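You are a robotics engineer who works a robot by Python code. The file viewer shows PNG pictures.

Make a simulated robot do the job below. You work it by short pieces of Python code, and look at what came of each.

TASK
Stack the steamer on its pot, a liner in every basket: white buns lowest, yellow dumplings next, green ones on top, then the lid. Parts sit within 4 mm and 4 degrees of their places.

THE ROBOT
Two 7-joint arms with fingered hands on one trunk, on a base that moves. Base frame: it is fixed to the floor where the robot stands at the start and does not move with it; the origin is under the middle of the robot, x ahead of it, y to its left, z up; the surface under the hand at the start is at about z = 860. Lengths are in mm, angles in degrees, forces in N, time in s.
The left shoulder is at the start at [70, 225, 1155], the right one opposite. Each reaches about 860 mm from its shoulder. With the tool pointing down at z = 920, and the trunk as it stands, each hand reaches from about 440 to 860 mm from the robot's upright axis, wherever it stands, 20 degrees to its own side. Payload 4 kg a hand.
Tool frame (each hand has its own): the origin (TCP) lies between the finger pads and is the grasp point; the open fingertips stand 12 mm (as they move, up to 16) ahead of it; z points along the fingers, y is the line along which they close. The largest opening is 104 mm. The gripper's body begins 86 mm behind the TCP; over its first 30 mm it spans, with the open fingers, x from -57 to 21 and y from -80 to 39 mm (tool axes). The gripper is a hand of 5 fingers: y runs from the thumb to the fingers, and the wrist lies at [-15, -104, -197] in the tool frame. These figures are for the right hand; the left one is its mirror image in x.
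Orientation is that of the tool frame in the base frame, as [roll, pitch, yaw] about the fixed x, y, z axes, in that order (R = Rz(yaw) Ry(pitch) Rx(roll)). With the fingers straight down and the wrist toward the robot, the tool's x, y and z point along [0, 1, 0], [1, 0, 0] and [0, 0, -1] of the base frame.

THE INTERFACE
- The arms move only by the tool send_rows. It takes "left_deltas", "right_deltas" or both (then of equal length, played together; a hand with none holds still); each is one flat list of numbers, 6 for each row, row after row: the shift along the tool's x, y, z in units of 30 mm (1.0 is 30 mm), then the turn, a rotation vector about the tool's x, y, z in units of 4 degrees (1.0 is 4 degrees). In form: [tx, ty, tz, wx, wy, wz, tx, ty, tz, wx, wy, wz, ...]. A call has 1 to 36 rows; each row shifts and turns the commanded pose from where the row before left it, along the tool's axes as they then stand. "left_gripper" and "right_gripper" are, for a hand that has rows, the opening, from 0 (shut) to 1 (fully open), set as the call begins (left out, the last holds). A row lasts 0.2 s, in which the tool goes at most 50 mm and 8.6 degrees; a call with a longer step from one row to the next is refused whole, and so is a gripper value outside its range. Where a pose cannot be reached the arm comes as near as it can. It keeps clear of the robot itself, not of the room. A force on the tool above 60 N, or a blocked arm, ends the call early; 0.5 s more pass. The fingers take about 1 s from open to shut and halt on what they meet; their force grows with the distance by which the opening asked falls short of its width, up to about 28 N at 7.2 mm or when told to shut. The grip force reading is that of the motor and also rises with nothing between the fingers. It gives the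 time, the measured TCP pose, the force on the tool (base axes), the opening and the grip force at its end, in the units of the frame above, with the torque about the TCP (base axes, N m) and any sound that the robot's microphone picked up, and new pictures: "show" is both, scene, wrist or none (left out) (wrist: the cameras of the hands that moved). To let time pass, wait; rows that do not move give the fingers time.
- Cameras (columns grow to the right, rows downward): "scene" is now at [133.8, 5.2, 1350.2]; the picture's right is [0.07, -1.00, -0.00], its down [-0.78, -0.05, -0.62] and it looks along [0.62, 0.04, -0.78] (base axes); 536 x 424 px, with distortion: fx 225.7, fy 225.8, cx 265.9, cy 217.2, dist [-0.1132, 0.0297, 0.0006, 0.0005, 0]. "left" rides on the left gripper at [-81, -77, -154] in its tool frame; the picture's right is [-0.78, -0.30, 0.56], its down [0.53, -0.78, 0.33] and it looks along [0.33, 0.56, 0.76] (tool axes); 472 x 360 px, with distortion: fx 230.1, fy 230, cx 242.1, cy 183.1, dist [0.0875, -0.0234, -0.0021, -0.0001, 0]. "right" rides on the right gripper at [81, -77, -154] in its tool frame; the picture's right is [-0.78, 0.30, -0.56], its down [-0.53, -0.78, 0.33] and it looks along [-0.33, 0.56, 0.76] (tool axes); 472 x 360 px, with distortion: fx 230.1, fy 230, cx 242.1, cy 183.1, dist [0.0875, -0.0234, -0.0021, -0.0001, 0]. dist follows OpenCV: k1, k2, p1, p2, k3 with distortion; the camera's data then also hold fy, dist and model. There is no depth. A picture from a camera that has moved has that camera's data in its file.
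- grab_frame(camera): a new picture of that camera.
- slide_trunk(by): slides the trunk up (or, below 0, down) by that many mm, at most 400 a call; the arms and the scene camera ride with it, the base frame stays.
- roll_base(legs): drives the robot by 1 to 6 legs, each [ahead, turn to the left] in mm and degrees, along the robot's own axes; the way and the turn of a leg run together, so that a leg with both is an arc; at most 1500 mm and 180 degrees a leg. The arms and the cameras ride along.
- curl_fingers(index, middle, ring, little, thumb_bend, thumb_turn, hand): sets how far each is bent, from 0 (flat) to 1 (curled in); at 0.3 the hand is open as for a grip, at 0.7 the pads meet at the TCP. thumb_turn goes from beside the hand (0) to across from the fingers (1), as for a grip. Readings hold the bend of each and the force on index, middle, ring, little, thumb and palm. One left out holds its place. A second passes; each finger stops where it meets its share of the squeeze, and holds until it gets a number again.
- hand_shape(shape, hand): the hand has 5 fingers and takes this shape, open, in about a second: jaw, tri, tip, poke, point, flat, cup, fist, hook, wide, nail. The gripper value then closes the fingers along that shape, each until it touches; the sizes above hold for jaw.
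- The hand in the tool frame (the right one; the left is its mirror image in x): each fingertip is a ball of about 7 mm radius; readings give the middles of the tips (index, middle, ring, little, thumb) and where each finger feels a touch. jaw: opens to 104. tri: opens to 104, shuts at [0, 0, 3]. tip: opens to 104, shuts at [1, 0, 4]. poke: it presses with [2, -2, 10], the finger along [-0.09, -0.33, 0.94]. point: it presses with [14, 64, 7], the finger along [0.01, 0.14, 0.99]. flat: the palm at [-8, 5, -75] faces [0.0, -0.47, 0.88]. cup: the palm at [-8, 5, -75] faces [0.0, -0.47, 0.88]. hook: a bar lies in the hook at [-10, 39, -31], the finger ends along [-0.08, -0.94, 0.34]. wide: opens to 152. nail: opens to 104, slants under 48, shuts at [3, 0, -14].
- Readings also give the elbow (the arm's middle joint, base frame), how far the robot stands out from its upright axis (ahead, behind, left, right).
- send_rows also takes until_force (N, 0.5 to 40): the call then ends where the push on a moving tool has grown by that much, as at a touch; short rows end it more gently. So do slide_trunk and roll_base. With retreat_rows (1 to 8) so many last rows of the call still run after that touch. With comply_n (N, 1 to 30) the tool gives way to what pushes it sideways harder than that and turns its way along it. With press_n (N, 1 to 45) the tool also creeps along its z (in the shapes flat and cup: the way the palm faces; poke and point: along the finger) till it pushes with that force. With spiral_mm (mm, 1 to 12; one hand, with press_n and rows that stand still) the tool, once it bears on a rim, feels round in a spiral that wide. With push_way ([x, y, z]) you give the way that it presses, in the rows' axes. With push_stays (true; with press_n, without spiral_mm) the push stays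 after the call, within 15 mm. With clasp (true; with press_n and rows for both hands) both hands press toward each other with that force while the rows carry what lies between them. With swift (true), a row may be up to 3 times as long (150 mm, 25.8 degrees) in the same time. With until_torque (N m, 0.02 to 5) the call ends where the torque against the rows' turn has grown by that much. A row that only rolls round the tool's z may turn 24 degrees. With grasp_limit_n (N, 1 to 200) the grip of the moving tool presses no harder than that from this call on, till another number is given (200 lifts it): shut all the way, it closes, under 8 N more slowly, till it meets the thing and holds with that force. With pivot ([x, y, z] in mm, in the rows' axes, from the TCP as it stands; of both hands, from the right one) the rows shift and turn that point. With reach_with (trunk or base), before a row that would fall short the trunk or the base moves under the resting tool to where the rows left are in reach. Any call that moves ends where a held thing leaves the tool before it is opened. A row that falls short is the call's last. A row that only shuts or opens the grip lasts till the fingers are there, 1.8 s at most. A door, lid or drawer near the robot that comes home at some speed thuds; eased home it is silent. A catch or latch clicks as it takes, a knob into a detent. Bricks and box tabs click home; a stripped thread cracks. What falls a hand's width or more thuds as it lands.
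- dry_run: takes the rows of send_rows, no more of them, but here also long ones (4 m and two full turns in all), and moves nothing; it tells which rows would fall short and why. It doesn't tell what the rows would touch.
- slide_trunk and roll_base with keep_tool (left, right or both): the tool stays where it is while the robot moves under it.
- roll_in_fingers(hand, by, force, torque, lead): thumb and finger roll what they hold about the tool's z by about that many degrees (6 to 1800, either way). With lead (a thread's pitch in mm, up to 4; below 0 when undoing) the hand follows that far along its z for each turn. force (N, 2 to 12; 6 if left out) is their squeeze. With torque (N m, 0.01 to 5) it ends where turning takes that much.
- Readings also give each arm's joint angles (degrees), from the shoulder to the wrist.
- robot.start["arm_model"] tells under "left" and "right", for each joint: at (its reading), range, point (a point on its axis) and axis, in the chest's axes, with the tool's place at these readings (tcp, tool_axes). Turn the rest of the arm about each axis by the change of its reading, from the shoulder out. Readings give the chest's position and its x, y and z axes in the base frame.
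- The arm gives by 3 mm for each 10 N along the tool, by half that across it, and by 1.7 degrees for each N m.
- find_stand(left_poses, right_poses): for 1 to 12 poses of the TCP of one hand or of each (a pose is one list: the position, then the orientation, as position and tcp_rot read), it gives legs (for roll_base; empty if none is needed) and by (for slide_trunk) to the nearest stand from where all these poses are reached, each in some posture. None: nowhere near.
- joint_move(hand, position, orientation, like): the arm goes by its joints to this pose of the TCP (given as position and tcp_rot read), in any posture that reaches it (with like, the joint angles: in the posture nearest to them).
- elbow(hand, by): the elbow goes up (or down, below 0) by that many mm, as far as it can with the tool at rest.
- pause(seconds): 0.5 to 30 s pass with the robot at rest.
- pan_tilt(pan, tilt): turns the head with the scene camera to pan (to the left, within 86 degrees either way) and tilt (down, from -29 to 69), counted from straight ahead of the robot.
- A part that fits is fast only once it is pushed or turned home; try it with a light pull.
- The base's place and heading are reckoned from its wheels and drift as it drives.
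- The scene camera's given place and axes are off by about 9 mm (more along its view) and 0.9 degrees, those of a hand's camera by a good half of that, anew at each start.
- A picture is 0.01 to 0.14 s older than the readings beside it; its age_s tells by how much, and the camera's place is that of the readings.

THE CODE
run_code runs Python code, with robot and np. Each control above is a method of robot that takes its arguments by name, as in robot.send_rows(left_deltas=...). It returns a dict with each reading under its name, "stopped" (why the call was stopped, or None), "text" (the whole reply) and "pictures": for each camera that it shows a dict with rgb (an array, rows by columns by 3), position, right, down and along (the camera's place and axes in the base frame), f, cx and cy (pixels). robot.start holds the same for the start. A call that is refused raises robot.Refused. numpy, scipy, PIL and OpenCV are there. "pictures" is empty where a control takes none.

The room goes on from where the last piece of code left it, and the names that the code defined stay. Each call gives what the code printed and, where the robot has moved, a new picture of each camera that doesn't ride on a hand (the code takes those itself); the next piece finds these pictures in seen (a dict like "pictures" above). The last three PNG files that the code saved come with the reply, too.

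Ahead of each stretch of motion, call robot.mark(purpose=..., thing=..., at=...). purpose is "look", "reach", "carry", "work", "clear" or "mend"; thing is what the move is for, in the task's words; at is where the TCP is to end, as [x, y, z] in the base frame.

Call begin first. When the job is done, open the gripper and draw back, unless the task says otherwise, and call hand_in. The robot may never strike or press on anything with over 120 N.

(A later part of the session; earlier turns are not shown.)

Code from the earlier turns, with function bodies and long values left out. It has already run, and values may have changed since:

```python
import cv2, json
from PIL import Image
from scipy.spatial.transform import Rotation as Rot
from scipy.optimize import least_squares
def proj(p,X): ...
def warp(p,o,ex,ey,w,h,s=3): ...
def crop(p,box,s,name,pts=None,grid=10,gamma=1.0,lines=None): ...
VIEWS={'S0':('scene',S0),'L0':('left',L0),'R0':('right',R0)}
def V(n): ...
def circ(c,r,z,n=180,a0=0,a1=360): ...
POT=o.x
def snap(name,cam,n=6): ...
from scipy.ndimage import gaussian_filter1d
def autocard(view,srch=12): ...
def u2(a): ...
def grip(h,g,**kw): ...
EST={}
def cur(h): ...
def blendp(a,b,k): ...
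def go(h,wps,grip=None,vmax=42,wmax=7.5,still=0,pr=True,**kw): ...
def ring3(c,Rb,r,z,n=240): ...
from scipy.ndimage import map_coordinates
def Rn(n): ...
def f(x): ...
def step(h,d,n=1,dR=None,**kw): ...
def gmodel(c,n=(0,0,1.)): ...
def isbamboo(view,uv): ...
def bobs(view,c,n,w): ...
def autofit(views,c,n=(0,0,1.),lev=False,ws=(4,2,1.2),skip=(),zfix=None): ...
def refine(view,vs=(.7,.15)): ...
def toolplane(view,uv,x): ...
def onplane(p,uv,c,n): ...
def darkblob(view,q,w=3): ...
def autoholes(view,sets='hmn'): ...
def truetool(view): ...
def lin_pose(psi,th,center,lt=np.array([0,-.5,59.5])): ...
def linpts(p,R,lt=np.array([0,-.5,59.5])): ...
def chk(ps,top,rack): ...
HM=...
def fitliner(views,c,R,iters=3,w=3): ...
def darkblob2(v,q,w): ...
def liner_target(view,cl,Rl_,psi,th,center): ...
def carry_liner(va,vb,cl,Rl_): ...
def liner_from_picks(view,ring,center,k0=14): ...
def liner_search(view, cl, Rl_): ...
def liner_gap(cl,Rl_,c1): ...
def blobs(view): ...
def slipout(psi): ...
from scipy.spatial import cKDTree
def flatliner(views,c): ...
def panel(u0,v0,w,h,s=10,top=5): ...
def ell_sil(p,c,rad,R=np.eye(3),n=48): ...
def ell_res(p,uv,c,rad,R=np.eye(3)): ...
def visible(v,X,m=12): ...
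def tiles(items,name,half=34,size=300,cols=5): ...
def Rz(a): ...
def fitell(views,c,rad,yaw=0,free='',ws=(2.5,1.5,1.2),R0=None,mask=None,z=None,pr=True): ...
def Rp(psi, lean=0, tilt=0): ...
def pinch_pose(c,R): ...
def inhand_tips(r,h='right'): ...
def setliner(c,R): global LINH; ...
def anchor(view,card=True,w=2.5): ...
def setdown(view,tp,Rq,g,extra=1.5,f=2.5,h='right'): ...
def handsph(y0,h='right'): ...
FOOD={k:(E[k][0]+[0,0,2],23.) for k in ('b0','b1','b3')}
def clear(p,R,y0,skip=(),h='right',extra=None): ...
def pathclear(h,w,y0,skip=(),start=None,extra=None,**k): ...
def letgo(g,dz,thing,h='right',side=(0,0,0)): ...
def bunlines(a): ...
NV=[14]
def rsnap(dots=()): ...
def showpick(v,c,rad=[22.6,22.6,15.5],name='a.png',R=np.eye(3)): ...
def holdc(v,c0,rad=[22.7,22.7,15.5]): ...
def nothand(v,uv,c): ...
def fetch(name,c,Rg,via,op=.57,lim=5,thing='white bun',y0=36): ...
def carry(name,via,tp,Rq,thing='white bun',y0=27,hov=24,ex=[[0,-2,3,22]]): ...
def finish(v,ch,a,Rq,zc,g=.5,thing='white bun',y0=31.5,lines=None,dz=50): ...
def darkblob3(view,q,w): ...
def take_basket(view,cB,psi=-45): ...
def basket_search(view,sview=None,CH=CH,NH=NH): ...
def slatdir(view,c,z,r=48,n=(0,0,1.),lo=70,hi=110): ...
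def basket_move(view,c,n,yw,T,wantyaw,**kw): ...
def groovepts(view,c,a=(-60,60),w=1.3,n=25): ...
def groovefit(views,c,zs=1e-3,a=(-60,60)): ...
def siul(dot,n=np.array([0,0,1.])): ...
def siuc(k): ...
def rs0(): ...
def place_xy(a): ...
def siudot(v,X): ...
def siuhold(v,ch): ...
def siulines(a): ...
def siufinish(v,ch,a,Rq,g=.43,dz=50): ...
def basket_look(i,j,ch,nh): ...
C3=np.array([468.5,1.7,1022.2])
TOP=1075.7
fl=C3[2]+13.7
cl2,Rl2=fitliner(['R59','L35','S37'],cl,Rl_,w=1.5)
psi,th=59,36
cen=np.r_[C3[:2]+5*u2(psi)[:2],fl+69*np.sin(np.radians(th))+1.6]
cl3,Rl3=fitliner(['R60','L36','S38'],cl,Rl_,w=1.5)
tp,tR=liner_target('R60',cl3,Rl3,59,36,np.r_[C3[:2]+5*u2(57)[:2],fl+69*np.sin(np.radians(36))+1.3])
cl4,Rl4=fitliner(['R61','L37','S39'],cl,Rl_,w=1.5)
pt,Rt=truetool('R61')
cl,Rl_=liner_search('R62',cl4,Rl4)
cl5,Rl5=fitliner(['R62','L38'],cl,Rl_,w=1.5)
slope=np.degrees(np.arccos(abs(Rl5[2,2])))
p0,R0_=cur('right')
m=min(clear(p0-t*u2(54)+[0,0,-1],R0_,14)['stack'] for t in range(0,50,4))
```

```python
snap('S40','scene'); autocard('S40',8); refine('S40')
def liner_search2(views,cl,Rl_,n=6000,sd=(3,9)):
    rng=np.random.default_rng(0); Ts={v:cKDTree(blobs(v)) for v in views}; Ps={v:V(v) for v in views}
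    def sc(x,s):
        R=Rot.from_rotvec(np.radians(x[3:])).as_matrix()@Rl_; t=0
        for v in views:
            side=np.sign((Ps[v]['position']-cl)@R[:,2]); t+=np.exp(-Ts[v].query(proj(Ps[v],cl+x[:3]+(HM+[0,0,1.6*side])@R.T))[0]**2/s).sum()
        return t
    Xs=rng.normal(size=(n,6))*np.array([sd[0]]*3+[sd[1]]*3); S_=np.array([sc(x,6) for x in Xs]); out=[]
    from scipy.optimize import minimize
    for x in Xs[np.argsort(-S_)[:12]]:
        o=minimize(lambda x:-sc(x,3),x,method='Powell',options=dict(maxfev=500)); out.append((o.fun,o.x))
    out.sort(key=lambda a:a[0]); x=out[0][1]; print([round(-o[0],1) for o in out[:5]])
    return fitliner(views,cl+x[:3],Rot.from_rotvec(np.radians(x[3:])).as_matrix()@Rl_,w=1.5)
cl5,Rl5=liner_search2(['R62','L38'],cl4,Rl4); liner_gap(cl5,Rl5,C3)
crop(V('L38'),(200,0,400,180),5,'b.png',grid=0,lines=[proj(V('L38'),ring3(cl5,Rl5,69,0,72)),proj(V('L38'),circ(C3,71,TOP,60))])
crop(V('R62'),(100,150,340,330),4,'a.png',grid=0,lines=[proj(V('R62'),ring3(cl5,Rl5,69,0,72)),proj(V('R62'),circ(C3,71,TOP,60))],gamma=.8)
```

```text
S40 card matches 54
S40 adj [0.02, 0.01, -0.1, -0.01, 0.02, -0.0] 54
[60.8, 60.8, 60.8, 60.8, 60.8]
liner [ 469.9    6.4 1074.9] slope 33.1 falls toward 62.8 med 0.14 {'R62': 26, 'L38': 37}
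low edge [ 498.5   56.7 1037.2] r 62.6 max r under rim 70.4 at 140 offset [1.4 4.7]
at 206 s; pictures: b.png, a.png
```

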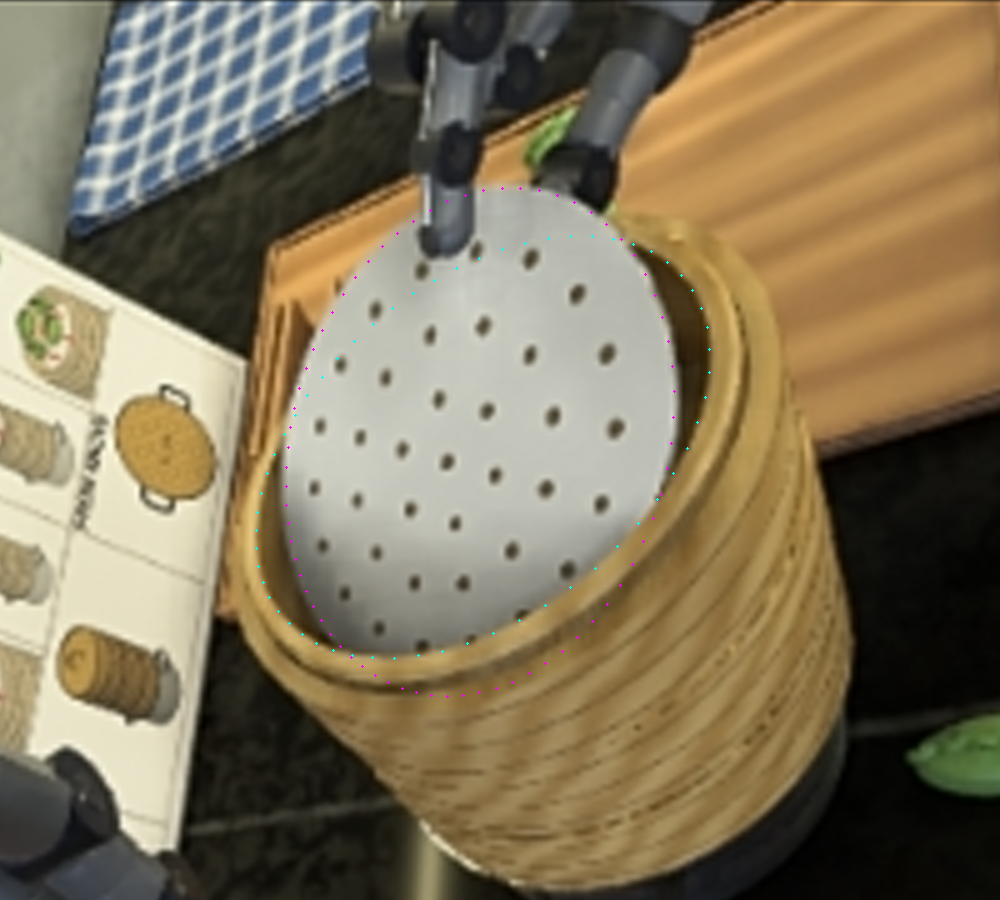

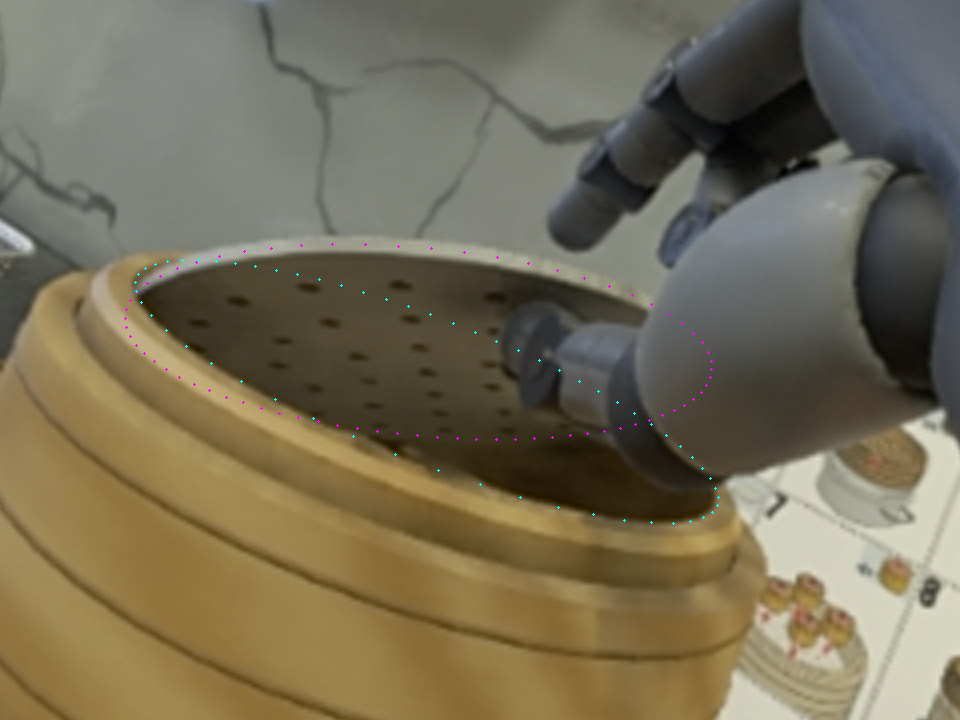

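```python
r=slipout(58)
snap('R63','right'); snap('L39','left'); snap('S41','scene')
for v in ('R63','L39','S41'): autocard(v,8); refine(v)
lin3,Rlin3=flatliner(['L39','S41'],np.array([C3[0],C3[1],C3[2]+15.3]))
crop(V('L39'),(220,20,400,180),5,'b.png',grid=0,lines=[proj(V('L39'),ring3(lin3,Rlin3,69,0,72)),proj(V('L39'),circ(C3,71,TOP,60))])
cb,nb=autofit(['R63','L39','S41'],C3,lev=False,ws=(2,1.2,1.2),skip=('bot',))[:2]
```

```text
t 207.2 stopped: None
  right [405.8, -98.0, 1139.5] [117.5, -9.5, 143.8] F [-1.1, -0.4, 1.3] T [0.01, 0.01, 0.01] w 14.1 gf 0.0 ff [0.0, 0.0, 0.0, 0.1, 0.0, 0.0] elb [71.0, -511.5, 1123.1]
R63 card matches 16
R63 adj [0.2, -0.09, 0.15, 0.09, 0.12, 0.0] 15
L39 card matches 42
L39 adj [0.35, 0.17, 0.32, -0.09, 0.21, -0.06] 42
S41 card matches 57
S41 adj [0.01, -0.02, -0.07, -0.01, 0.01, -0.03] 57
liner [ 466.8    0.6 1037.9] slope 0.2 falls toward -93.9 med 0.09 {'L39': 31, 'S41': 32}
['R63', 'L39', 'S41'] centre [ 468.4    1.7 1022.8] tilt [-0.8 -0.7] med 0.1 n 170
at 207 s; pictures: scene, b.png
```

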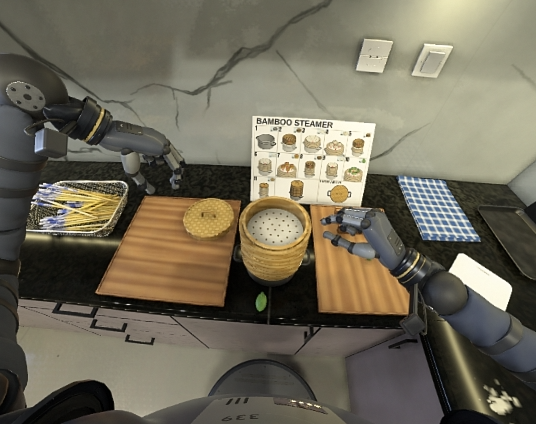

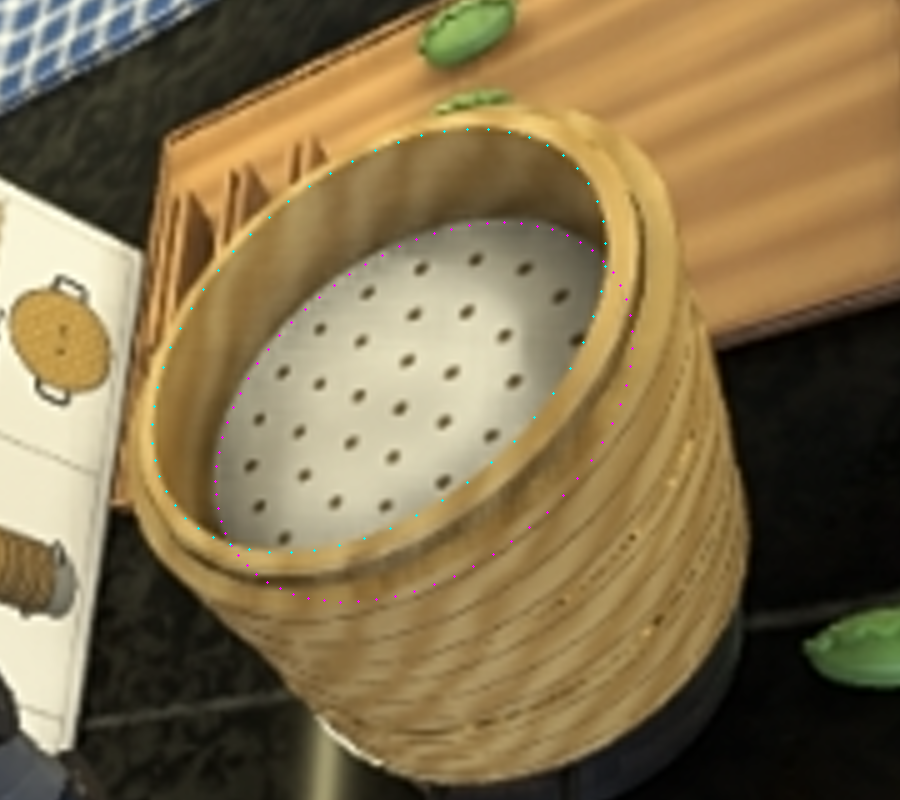

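```python
setliner(lin3,Rlin3); ZL=1039.4; CB=np.array([468.0,1.7,0]); YAWP=0.5; NV[0]=63
def isgreen(v,X):
    q=proj(V(v),X)[0]; im=VIEWS[v][1]['rgb']; x,y=int(q[0]),int(q[1]); P=im[y-3:y+4,x-3:x+4].astype(float)
    return ((P[...,1]>P[...,0]*1.08)&(P[...,1]>P[...,2]*1.25)).mean()>.9
GV={}; its=[]
for k in ('g0','g1','g2','g3'):
    X=FOOD[k][0]+[0,0,3]; c=[]
    for v in VIEWS:
        if v[0]!='S' and visible(v,X,14) and isgreen(v,X): c.append((np.linalg.norm(V(v)['position']-X),v))
    c.sort(); print(k,[(round(d),v) for d,v in c[:24]]); GV[k]=[v for d,v in c]
    sel=[]
    for d,v in c:
        if all(np.linalg.norm(V(v)['position']-V(u)['position'])>60 for u in sel): sel.append(v)
    for v in (sel+[sel[-1]]*5)[:5]: its.append((v,X,None))
tiles(its,'a.png',half=36,size=280,cols=5)
```

```text
g0 [(238, 'L6'), (244, 'L5'), (256, 'R13'), (261, 'L4'), (273, 'L19'), (274, 'L20'), (281, 'R12'), (288, 'L18'), (295, 'L17'), (299, 'R11'), (299, 'R10'), (304, 'R14'), (306, 'R41'), (311, 'L16'), (323, 'L32'), (323, 'L33'), (325, 'R40'), (329, 'R9'), (336, 'L31'), (344, 'L30'), (353, 'R23'), (356, 'R42'), (357, 'L29'), (365, 'L1')]
g1 [(239, 'R47'), (274, 'R33'), (276, 'R2'), (314, 'R1'), (337, 'R32'), (390, 'R51'), (459, 'L6'), (460, 'L5'), (469, 'L4'), (477, 'L20'), (483, 'L19'), (501, 'L16'), (506, 'L32'), (506, 'L33'), (524, 'R0'), (530, 'L29')]
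g2 [(196, 'R47'), (295, 'R2'), (331, 'R1'), (499, 'L6'), (500, 'L5'), (507, 'R0'), (508, 'L4'), (513, 'L20'), (521, 'L19'), (534, 'L18'), (538, 'L16'), (542, 'L32'), (542, 'L33'), (544, 'L17'), (556, 'L31'), (564, 'L29'), (566, 'L30')]
g3 [(359, 'R1'), (511, 'R0'), (559, 'L4'), (563, 'L20'), (571, 'L19'), (584, 'L18'), (587, 'L16'), (589, 'L32'), (589, 'L33'), (595, 'L17'), (604, 'L31'), (611, 'L29'), (614, 'L30'), (799, 'L39'), (800, 'L34')]
at 207 s; pictures: a.png
```

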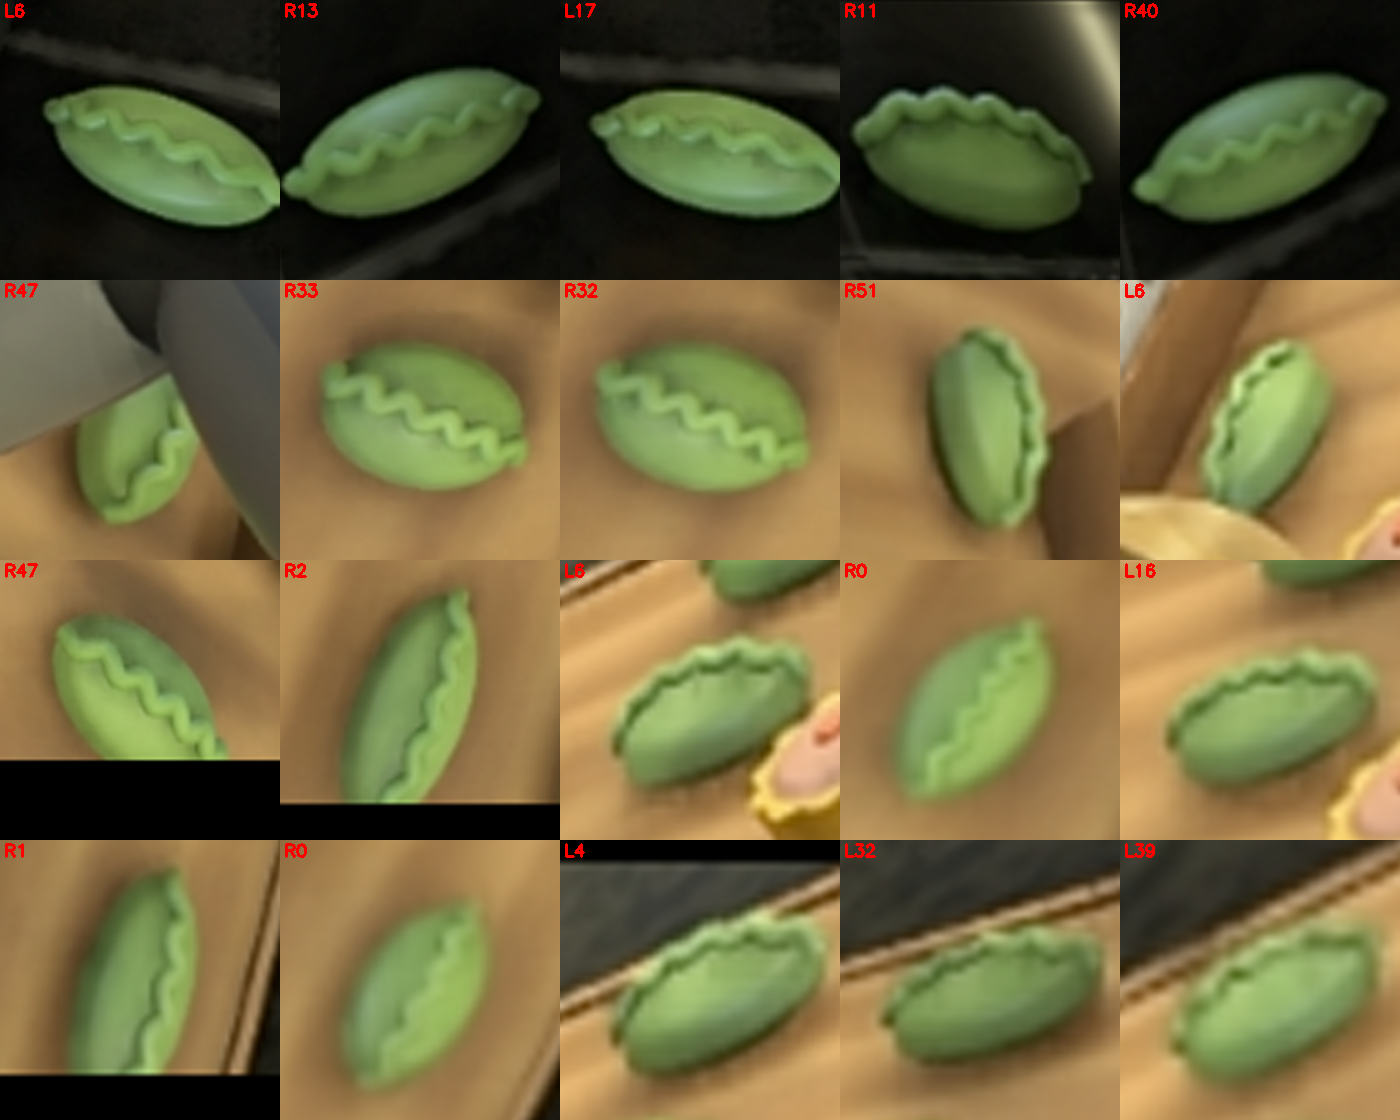

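```python
from scipy.ndimage import distance_transform_edt
from scipy.spatial import ConvexHull
def gmask(v,X,hw=None,s=4):
    p=V(v); q=proj(p,X)[0]; hw=hw or int(42*230/((X-p['position'])@p['along'])*1.25)+3
    x0,y0=int(q[0])-hw,int(q[1])-hw
    M=np.array([[s,0,(0.5-x0)*s-0.5],[0,s,(0.5-y0)*s-0.5]],float)
    im=cv2.warpAffine(p['rgb'].astype(np.float32),M,(2*hw*s,2*hw*s),flags=cv2.INTER_CUBIC,borderValue=(0,0,0))
    return im,M
vs=['L6','R13','L19','R12','R11','R14','R41','R9','R23','L1','L23','L34','R42','L33','R10']
its=[(v,FOOD['g0'][0]+[0,0,3],None) for v in vs]; tiles(its,'a.png',half=40,size=280,cols=5)
print([(v,np.round(V(v)['position']-FOOD['g0'][0]).tolist()) for v in vs])
```

```text
[('L6', [-65.0, 52.0, 226.0]), ('R13', [8.0, -13.0, 258.0]), ('L19', [-76.0, 54.0, 260.0]), ('R12', [6.0, -14.0, 284.0]), ('R11', [-78.0, -229.0, 178.0]), ('R14', [7.0, -15.0, 306.0]), ('R41', [10.0, -20.0, 309.0]), ('R9', [-78.0, -230.0, 225.0]), ('R23', [113.0, -140.0, 307.0]), ('L1', [-90.0, 258.0, 246.0]), ('L23', [-56.0, 270.0, 416.0]), ('L34', [-5.0, 234.0, 471.0]), ('R42', [9.0, -20.0, 358.0]), ('L33', [-68.0, 48.0, 315.0]), ('R10', [-78.0, -229.0, 179.0])]
at 207 s; pictures: a.png
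```

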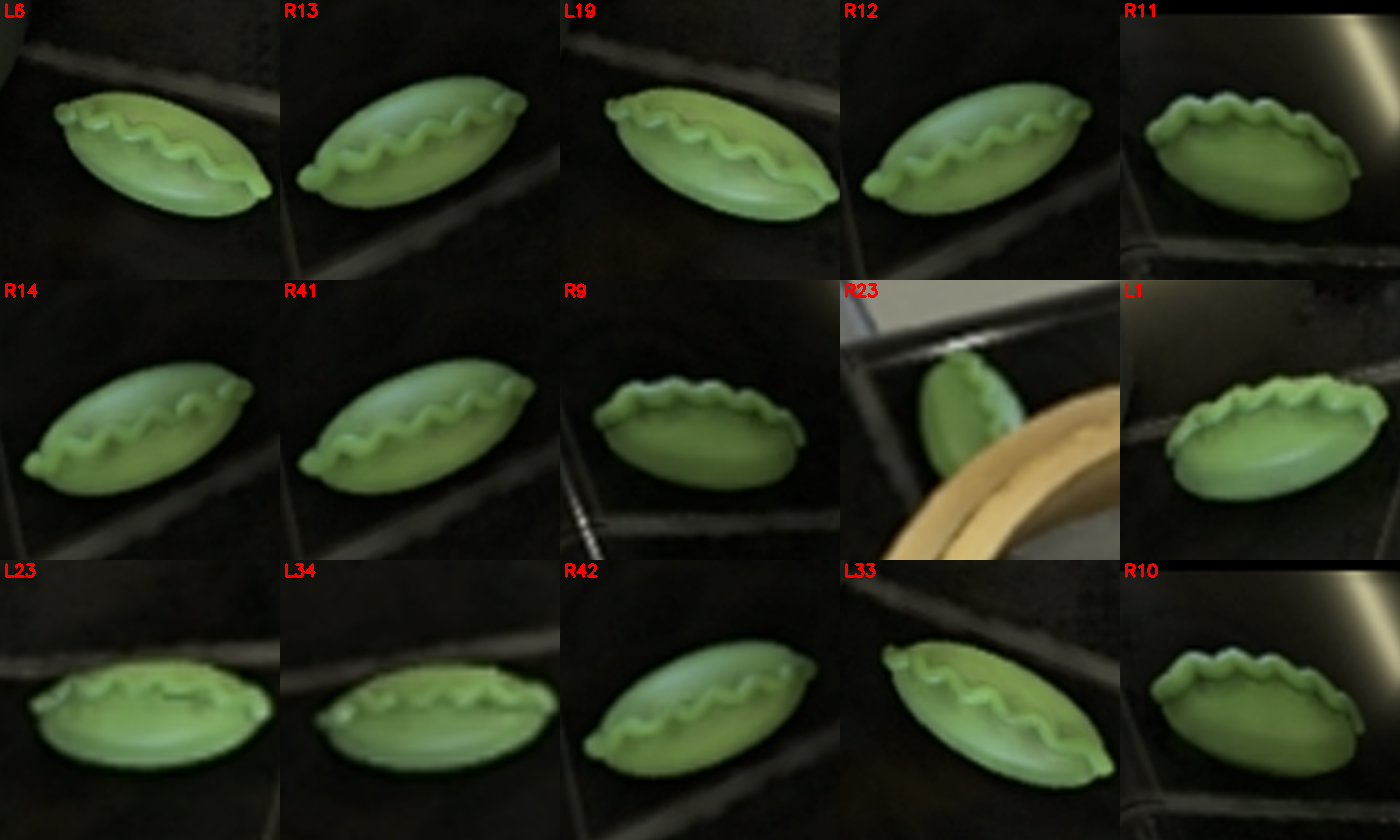

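```python
def gsil(v,X,s=4):
    im,M=gmask(v,X,s=s); im=np.clip(im,0,255)
    # greenness: G against R, on whatever background
    gr=cv2.GaussianBlur(im[...,1]-im[...,0],(0,0),1.5); h=gr.shape[0]//2
    core=gr[h-10:h+10,h-10:h+10]; fg=np.median(core); m0=(gr>max(.45*fg,5)).astype(np.uint8)
    lab=cv2.connectedComponents(m0)[1]; k=np.bincount(lab[h-10:h+10,h-10:h+10].ravel())[1:].argmax()+1; m0=(lab==k).astype(np.uint8)
    cn_=max(cv2.findContours(m0,cv2.RETR_EXTERNAL,cv2.CHAIN_APPROX_NONE)[0],key=len)[:,0].astype(float)
    cs=gaussian_filter1d(cn_,4,axis=0,mode='wrap'); t=np.roll(cs,-2,0)-np.roll(cs,2,0); t/=np.linalg.norm(t,axis=1)[:,None]+1e-9; nr=np.c_[t[:,1],-t[:,0]]
    if ((cs-cs.mean(0))*nr).sum()<0: nr=-nr
    d=np.arange(-9,9.1,.5); P=cs[:,None]+d[None,:,None]*nr[:,None]
    C=np.stack([map_coordinates(im[...,c],[P[...,1],P[...,0]],order=1,mode='nearest') for c in range(3)],-1)
    a=C[:,4:8].mean(1); b=C[:,-6:-2].mean(1); u=a-b; f=((C-b[:,None])*u[:,None]).sum(2)/((u*u).sum(1)[:,None]+1e-6)
    off=d[6]+np.clip(f[:,6:-4],0,1).sum(1)*.5-.25
    E_=cs+gaussian_filter1d(off,2,mode='wrap')[:,None]*nr
    return (E_-M[:,2])/s, nr
GP=dict(a0=21,b0=10,a1=25,b1=14,z1=7,a2=22,b2=10,z2=14,L=25.5,ze=11,zt=22,rc=2.3,amp=1.2)
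def gpts(P):
    t=np.linspace(0,2*np.pi,64,endpoint=False); ring=lambda a,b,z:np.c_[a*np.cos(t),b*np.sin(t),z+0*t,0*t]
    s=np.linspace(-1,1,41); 
    cr=np.c_[P['L']*s,0*s,P['ze']+(P['zt']-P['ze'])*(1-np.abs(s)**2.2),P['rc']+0*s]
    return np.r_[ring(P['a0'],P['b0'],0),ring(P['a1'],P['b1'],P['z1']),ring(P['a2'],P['b2'],P['z2']),cr]
ANG=np.radians(np.arange(0,360,7.5)); DIRS=np.c_[np.cos(ANG),np.sin(ANG)]
def gsupp(p,Q,c,R):
    X=c+Q[:,:3]@R.T; q=proj(p,X); e=proj(p,np.array([c+R@[0,0,10]+a for a in (np.zeros(3),*np.eye(3))])); J=(e[1:]-e[0]).T
    sc=np.linalg.norm(DIRS@J,axis=1)
    return ((q@DIRS.T)+Q[:,3:4]*sc[None]).max(0),sc
GVS={'g0':['L6','R13','L19','R12','R11','R14','R41','R9','L1','L23','R42','L33','S0','S2'],'g1':['R33','R2','R1','R32','R51','R0','S0','S2','S30','L29'],'g2':['R0','L4','L20','L16','L32','L30','S0','S2','S30','S36'],'g3':['R0','L4','L20','L16','L32','L30','S0','S2','S30','S36']}
GZ={'g0':860.5,'g1':868.3,'g2':868.3,'g3':868.3}
SIL={(k,v):gsil(v,FOOD[k][0]+[0,0,3])[0] for k in GVS for v in GVS[k]}
GPOSE={'g0':[343.7,25.8,-5],'g1':[548.5,-223.6,90],'g2':[514,-304,0],'g3':[514,-369,0]}
keys=[k for k in GP if k!='amp']; PV={v:V(v) for k in GVS for v in GVS[k]}; HS={kv:(SIL[kv]@DIRS.T).max(0) for kv in SIL}
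def res(x,det=False):
    P=dict(zip(keys,x)); Q=gpts(P); out=[]; D={}
    for i,k in enumerate(GVS):
        px,py,yw=x[len(keys)+3*i:len(keys)+3*i+3]
        for v in GVS[k]:
            h,sc=gsupp(PV[v],Q,np.array([px,py,GZ[k]]),Rz(yw)); r_=HS[k,v]-h
            o=np.linalg.solve(DIRS.T@DIRS+8*np.eye(2),DIRS.T@r_); r_=r_-DIRS@o; out+= [r_,o*2.8]; D[k,v]=(o/sc.mean(),np.abs(r_).mean())
    return D if det else np.concatenate(out+[(x[:len(keys)]-[GP[k] for k in keys])*.1])
o=least_squares(res,np.r_[[GP[k] for k in keys],np.concatenate([GPOSE[k] for k in GVS])],loss='soft_l1',f_scale=.3,diff_step=None)
GPF=dict(zip(keys,o.x)); print({k:round(v,1) for k,v in GPF.items()}); 
for i,k in enumerate(GVS): GPOSE[k]=o.x[len(keys)+3*i:len(keys)+3*i+3]; print(k,GPOSE[k])
print({kv:(np.round(a,1).tolist(),round(b,2)) for kv,(a,b) in res(o.x,True).items()})
GQ=gpts(GPF)
def glines(c,R): X=c+GQ[:,:3]@R.T; return [X[:64],X[64:128],X[128:192],X[192:]]
its=[(v,FOOD[k][0]+[0,0,3],glines(np.r_[GPOSE[k][:2],GZ[k]],Rz(GPOSE[k][2]))) for k,v in (('g0','R13'),('g0','R11'),('g0','L6'),('g0','L1'),('g1','R33'),('g1','R51'),('g2','R47'),('g2','L4'))]
tiles(its,'a.png',half=38,size=350,cols=4)
```

```text
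{'a0': 15.9, 'b0': 9.0, 'a1': 24.7, 'b1': 14.0, 'z1': 7.1, 'a2': 22.3, 'b2': 11.4, 'z2': 15.7, 'L': 26.8, 'ze': 10.4, 'zt': 24.0, 'rc': 0.0}
g0 [342.6  26.3  -4.6]
g1 [ 550.7 -223.8   85.4]
g2 [ 514.9 -305.6   -6.9]
g3 [ 515.8 -372.1   -6.6]
{('g0', 'L6'): ([0.4, -0.1], 0.67), ('g0', 'R13'): ([0.4, -1.0], 0.55), ('g0', 'L19'): ([0.0, -0.2], 0.58), ('g0', 'R12'): ([0.6, -0.1], 0.45), ('g0', 'R11'): ([0.0, 1.0], 1.12), ('g0', 'R14'): ([0.7, -0.0], 0.37), ('g0', 'R41'): ([0.9, -0.0], 0.4), ('g0', 'R9'): ([1.0, 0.2], 0.92), ('g0', 'L1'): ([-0.3, 0.4], 0.85), ('g0', 'L23'): ([-0.4, 0.2], 0.46), ('g0', 'R42'): ([-0.1, 0.1], 0.73), ('g0', 'L33'): ([-0.0, -0.3], 0.37), ('g0', 'S0'): ([0.2, -0.6], 0.19), ('g0', 'S2'): ([0.0, -0.6], 0.18), ('g1', 'R33'): ([-0.2, 0.5], 0.61), ('g1', 'R2'): ([-0.1, 0.1], 0.27), ('g1', 'R1'): ([-0.2, 0.2], 0.31), ('g1', 'R32'): ([-0.5, 0.4], 0.57), ('g1', 'R51'): ([1.1, -0.2], 0.38), ('g1', 'R0'): ([0.0, -0.0], 0.39), ('g1', 'S0'): ([0.1, -0.8], 1.01), ('g1', 'S2'): ([0.6, -0.3], 1.03), ('g1', 'S30'): ([0.2, -0.4], 1.04), ('g1', 'L29'): ([0.0, 0.5], 0.53), ('g2', 'R0'): ([-1.7, -0.2], 0.91), ('g2', 'L4'): ([0.2, -0.4], 0.4), ('g2', 'L20'): ([0.0, -0.0], 0.29), ('g2', 'L16'): ([-0.3, 0.4], 0.27), ('g2', 'L32'): ([0.1, 0.1], 0.24), ('g2', 'L30'): ([0.5, 0.3], 0.34), ('g2', 'S0'): ([-0.0, 0.2], 0.48), ('g2', 'S2'): ([-0.0, 0.1], 1.0), ('g2', 'S30'): ([0.5, 0.4], 0.72), ('g2', 'S36'): ([0.6, 0.7], 0.89), ('g3', 'R0'): ([-2.2, 0.5], 0.88), ('g3', 'L4'): ([0.3, -0.8], 0.45), ('g3', 'L20'): ([-0.4, -0.2], 0.36), ('g3', 'L16'): ([-0.5, 0.1], 0.33), ('g3', 'L32'): ([0.0, 0.2], 0.26), ('g3', 'L30'): ([0.5, -0.1], 0.34), ('g3', 'S0'): ([-1.0, 0.4], 0.51), ('g3', 'S2'): ([-0.2, 0.4], 0.64), ('g3', 'S30'): ([-0.1, 0.6], 0.5), ('g3', 'S36'): ([0.4, 1.0], 0.6)}
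at 207 s; pictures: a.png
```

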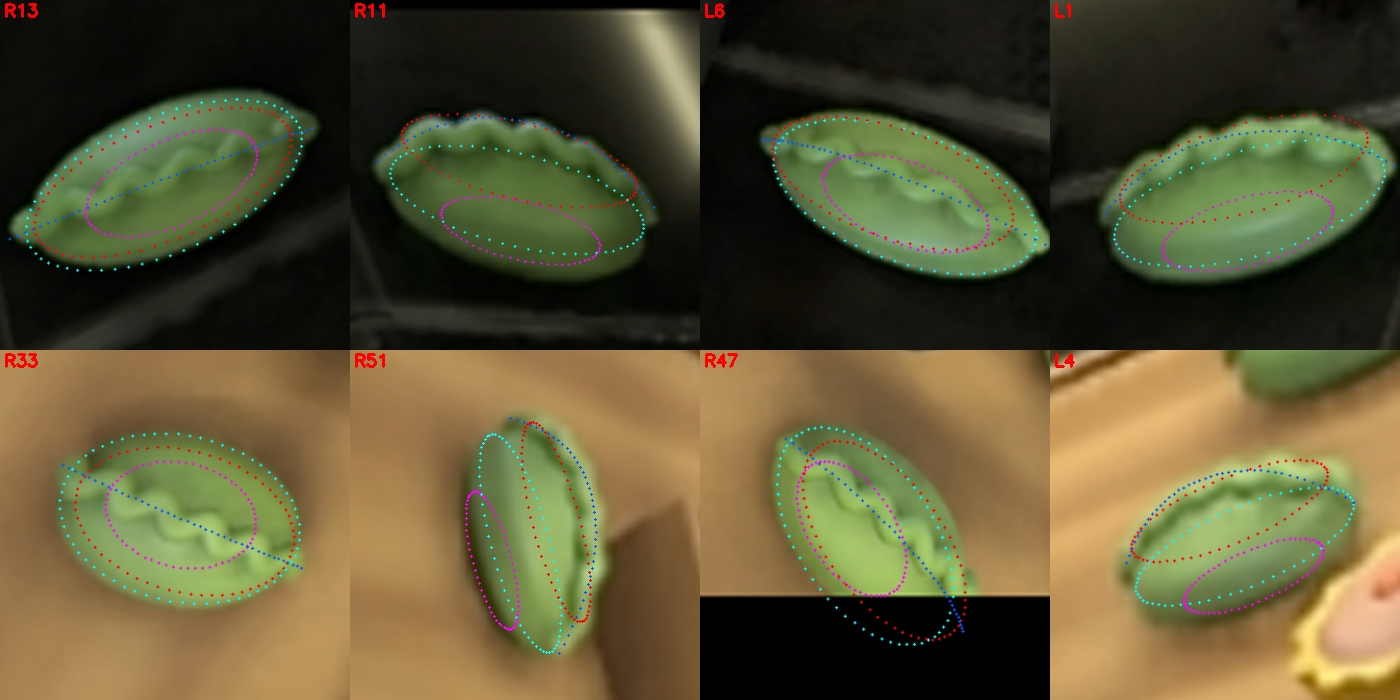

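```python
def rect(v,k,mode,z=7,s=10,pose=None):
    x,y,yw=GPOSE[k] if pose is None else pose; R=Rz(yw); c=np.array([x,y,GZ[k]])
    if mode=='top': im=warp(V(v),c+R@[-34,22,z],R[:,0],-R[:,1],68,44,s)
    else: im=warp(V(v),c+R@[-34,0,32],R[:,0],[0,0,-1],68,44,s)
    im=(255*(im/255.)**.75).astype(np.uint8).copy()
    for a in range(-30,31,10):
        for b in range(0,45,10): cv2.drawMarker(im,(int((a+34)*s),int((b+2)*s)),(255,0,255),cv2.MARKER_CROSS,7,1)
    cv2.putText(im,v+' '+k+' '+mode,(4,16),0,.55,(255,0,0),2); return im
T=[rect('R13','g0','top'),rect('R33','g1','top'),rect('R11','g0','side'),rect('R51','g1','side'),rect('L1','g0','side'),rect('L6','g2','side')]
Image.fromarray(np.vstack([np.hstack(T[i:i+2]) for i in (0,2,4)])).save('a.png')
for k,v in (('g0','R13'),('g1','R33'),('g0','R11'),('g1','R51'),('g0','L1'),('g2','L6')):
    print(k,v,Rz(GPOSE[k][2]).T@(V(v)['position']-np.r_[GPOSE[k][:2],GZ[k]]))
```

```text
g0 R13 [ 10.  -12.7 267.9]
g1 R33 [ 33.1  -8.9 283.2]
g0 R11 [ -58.  -235.3  187.6]
g1 R51 [-173.8  318.5  158.6]
g0 L1 [-109.7  249.4  255.2]
g2 L6 [-280.   352.2  228.1]
at 207 s; pictures: a.png
```

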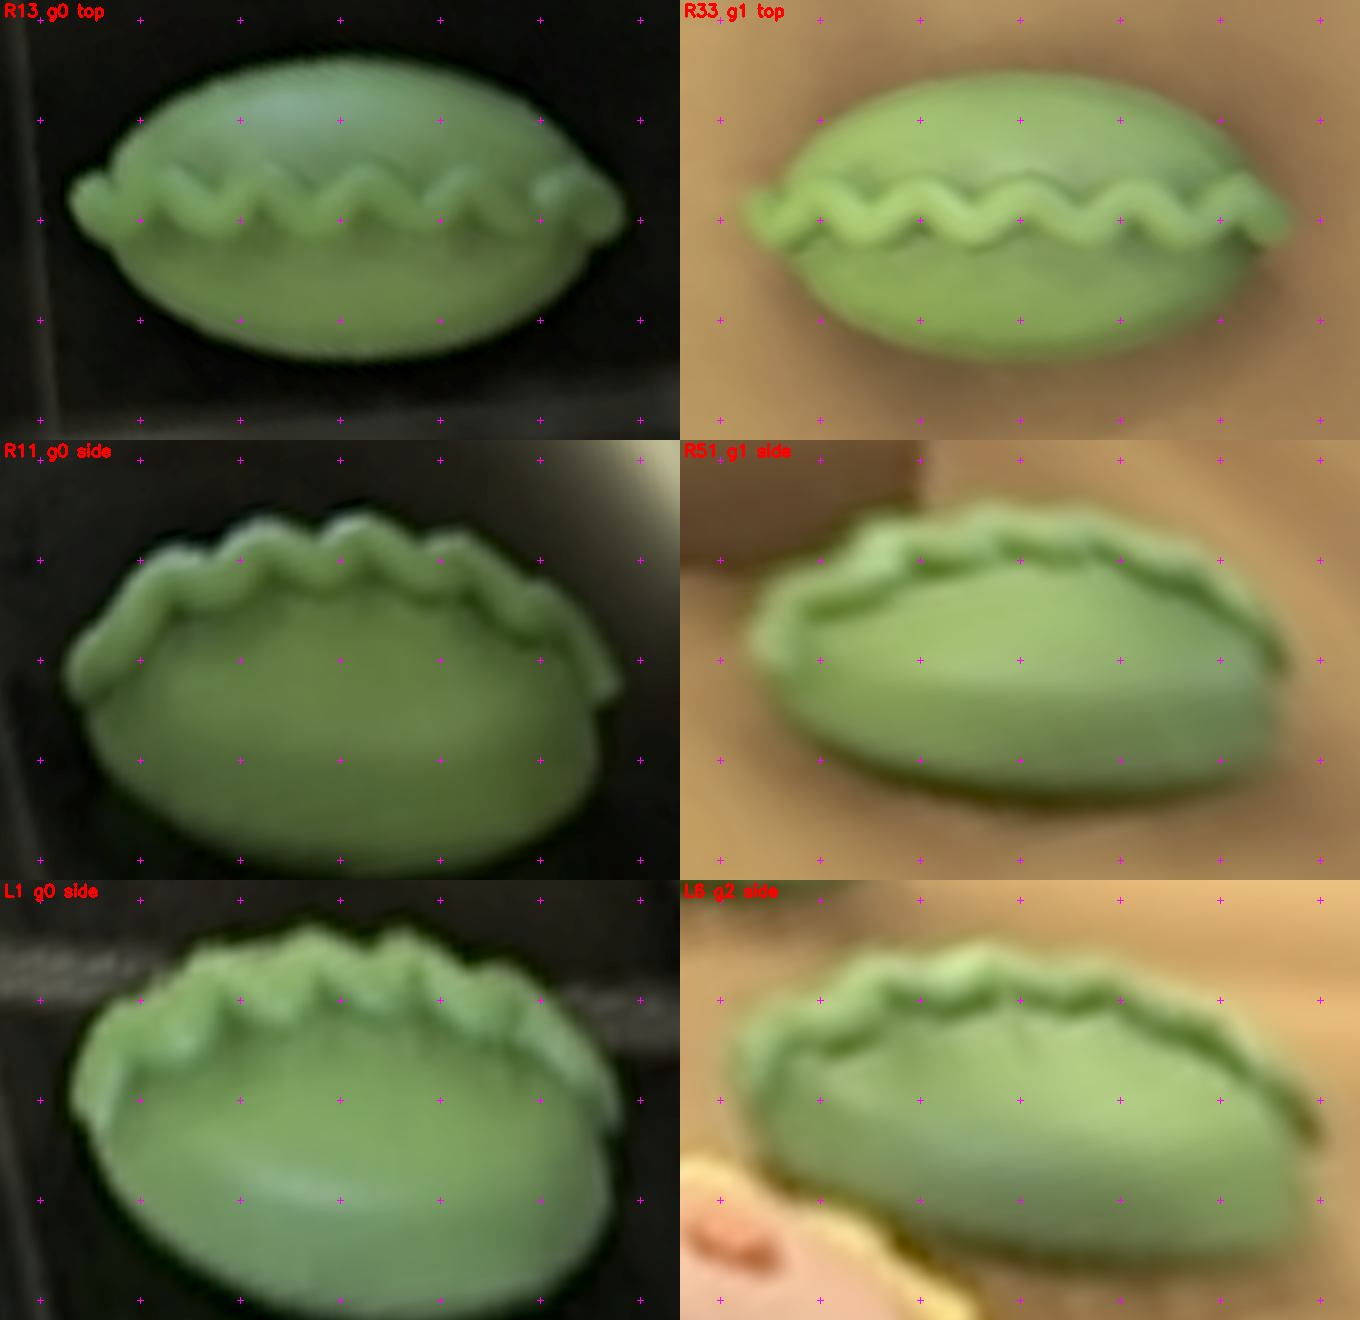

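```python
print(POT)
its=[(v,np.array([400,15,895.]),[circ([468.7,3],r_,z_,120) for r_,z_ in ((70,862),(75,862),(75,900),(80,900),(80,920))]) for v in ('R11','L1','S0','R13')]
tiles(its,'a.png',half=110,size=600,cols=2)
```

```text
[472.7   4.5  88.3 926.2  75.4 933.6]
at 207 s; pictures: a.png
```

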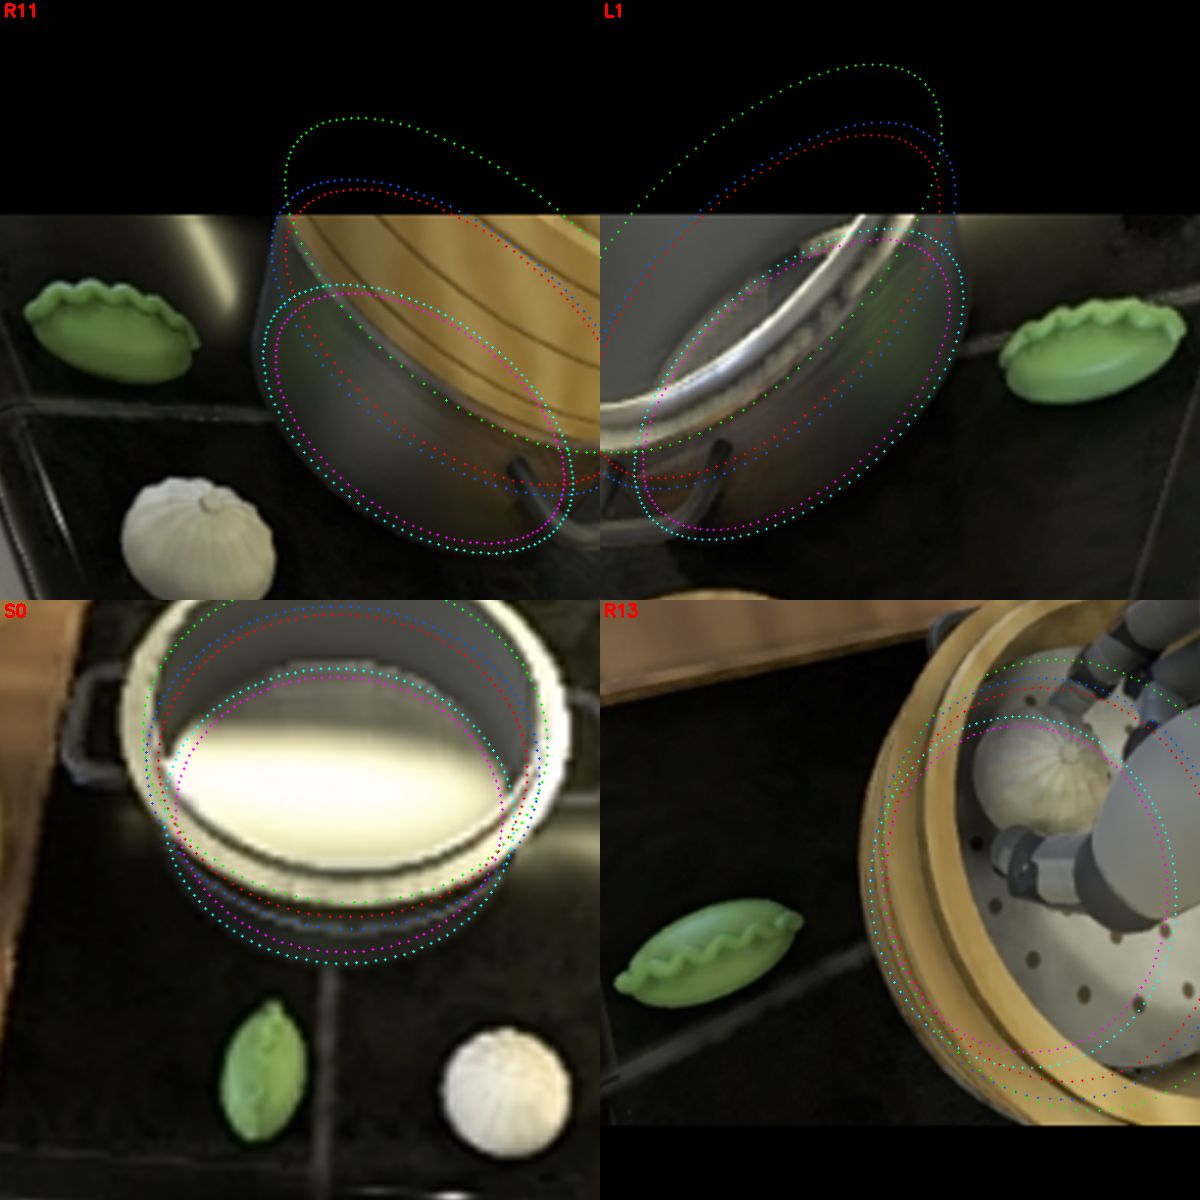

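```python
def handoverlay(v,lv,h,y0,box,s):
    pt,Rt=truetool(lv); S=handsph(y0,h); X=pt+S[:,:3]@Rt.T; L=[]
    for x,r_ in zip(X[:24],S[:24,3]): L.append(proj(V(v),ell_sil(V(v),x,[r_]*3,n=40)))
    print(v,'from',Rt.T@(V(v)['position']-pt))
    return crop(V(v),box,s,None,grid=0,lines=[np.concatenate(L[:12:3]+L[11:12]),np.concatenate(L[12::3]+L[23:])],gamma=.7)
for v,lv in (('R59','L35'),('R63','L39'),('R52','L26'),('R44','L26')):
    print(v,proj(V(v),truetool(lv)[0]))
a=handoverlay('R59','L35','left',22.5,(50,40,170,180),6)
q=proj(V('R63'),truetool('L39')[0])[0].astype(int)
b=handoverlay('R63','L39','left',22.5,(q[0]-50,q[1]-110,q[0]+70,q[1]+30),6)
Image.fromarray(np.hstack([a,b])).save('a.png')
q=proj(V('S41'),truetool('R63')[0])[0].astype(int)
Image.fromarray(handoverlay('S41','R63','right',14.8,(q[0]-20,q[1]-40,q[0]+80,q[1]+50),10)).save('b.png')
```

```text
R59 [[ 96.5 149.6]]
R63 [[113.6 124.9]]
R52 [[2672.5 8553. ]]
R44 [[412.2  91.5]]
R59 from [-325.3  230.1  -18.4]
R63 from [-392.3  261.4   35.8]
S41 from [ 331.6  234.8 -201. ]
at 207 s; pictures: a.png, b.png
```

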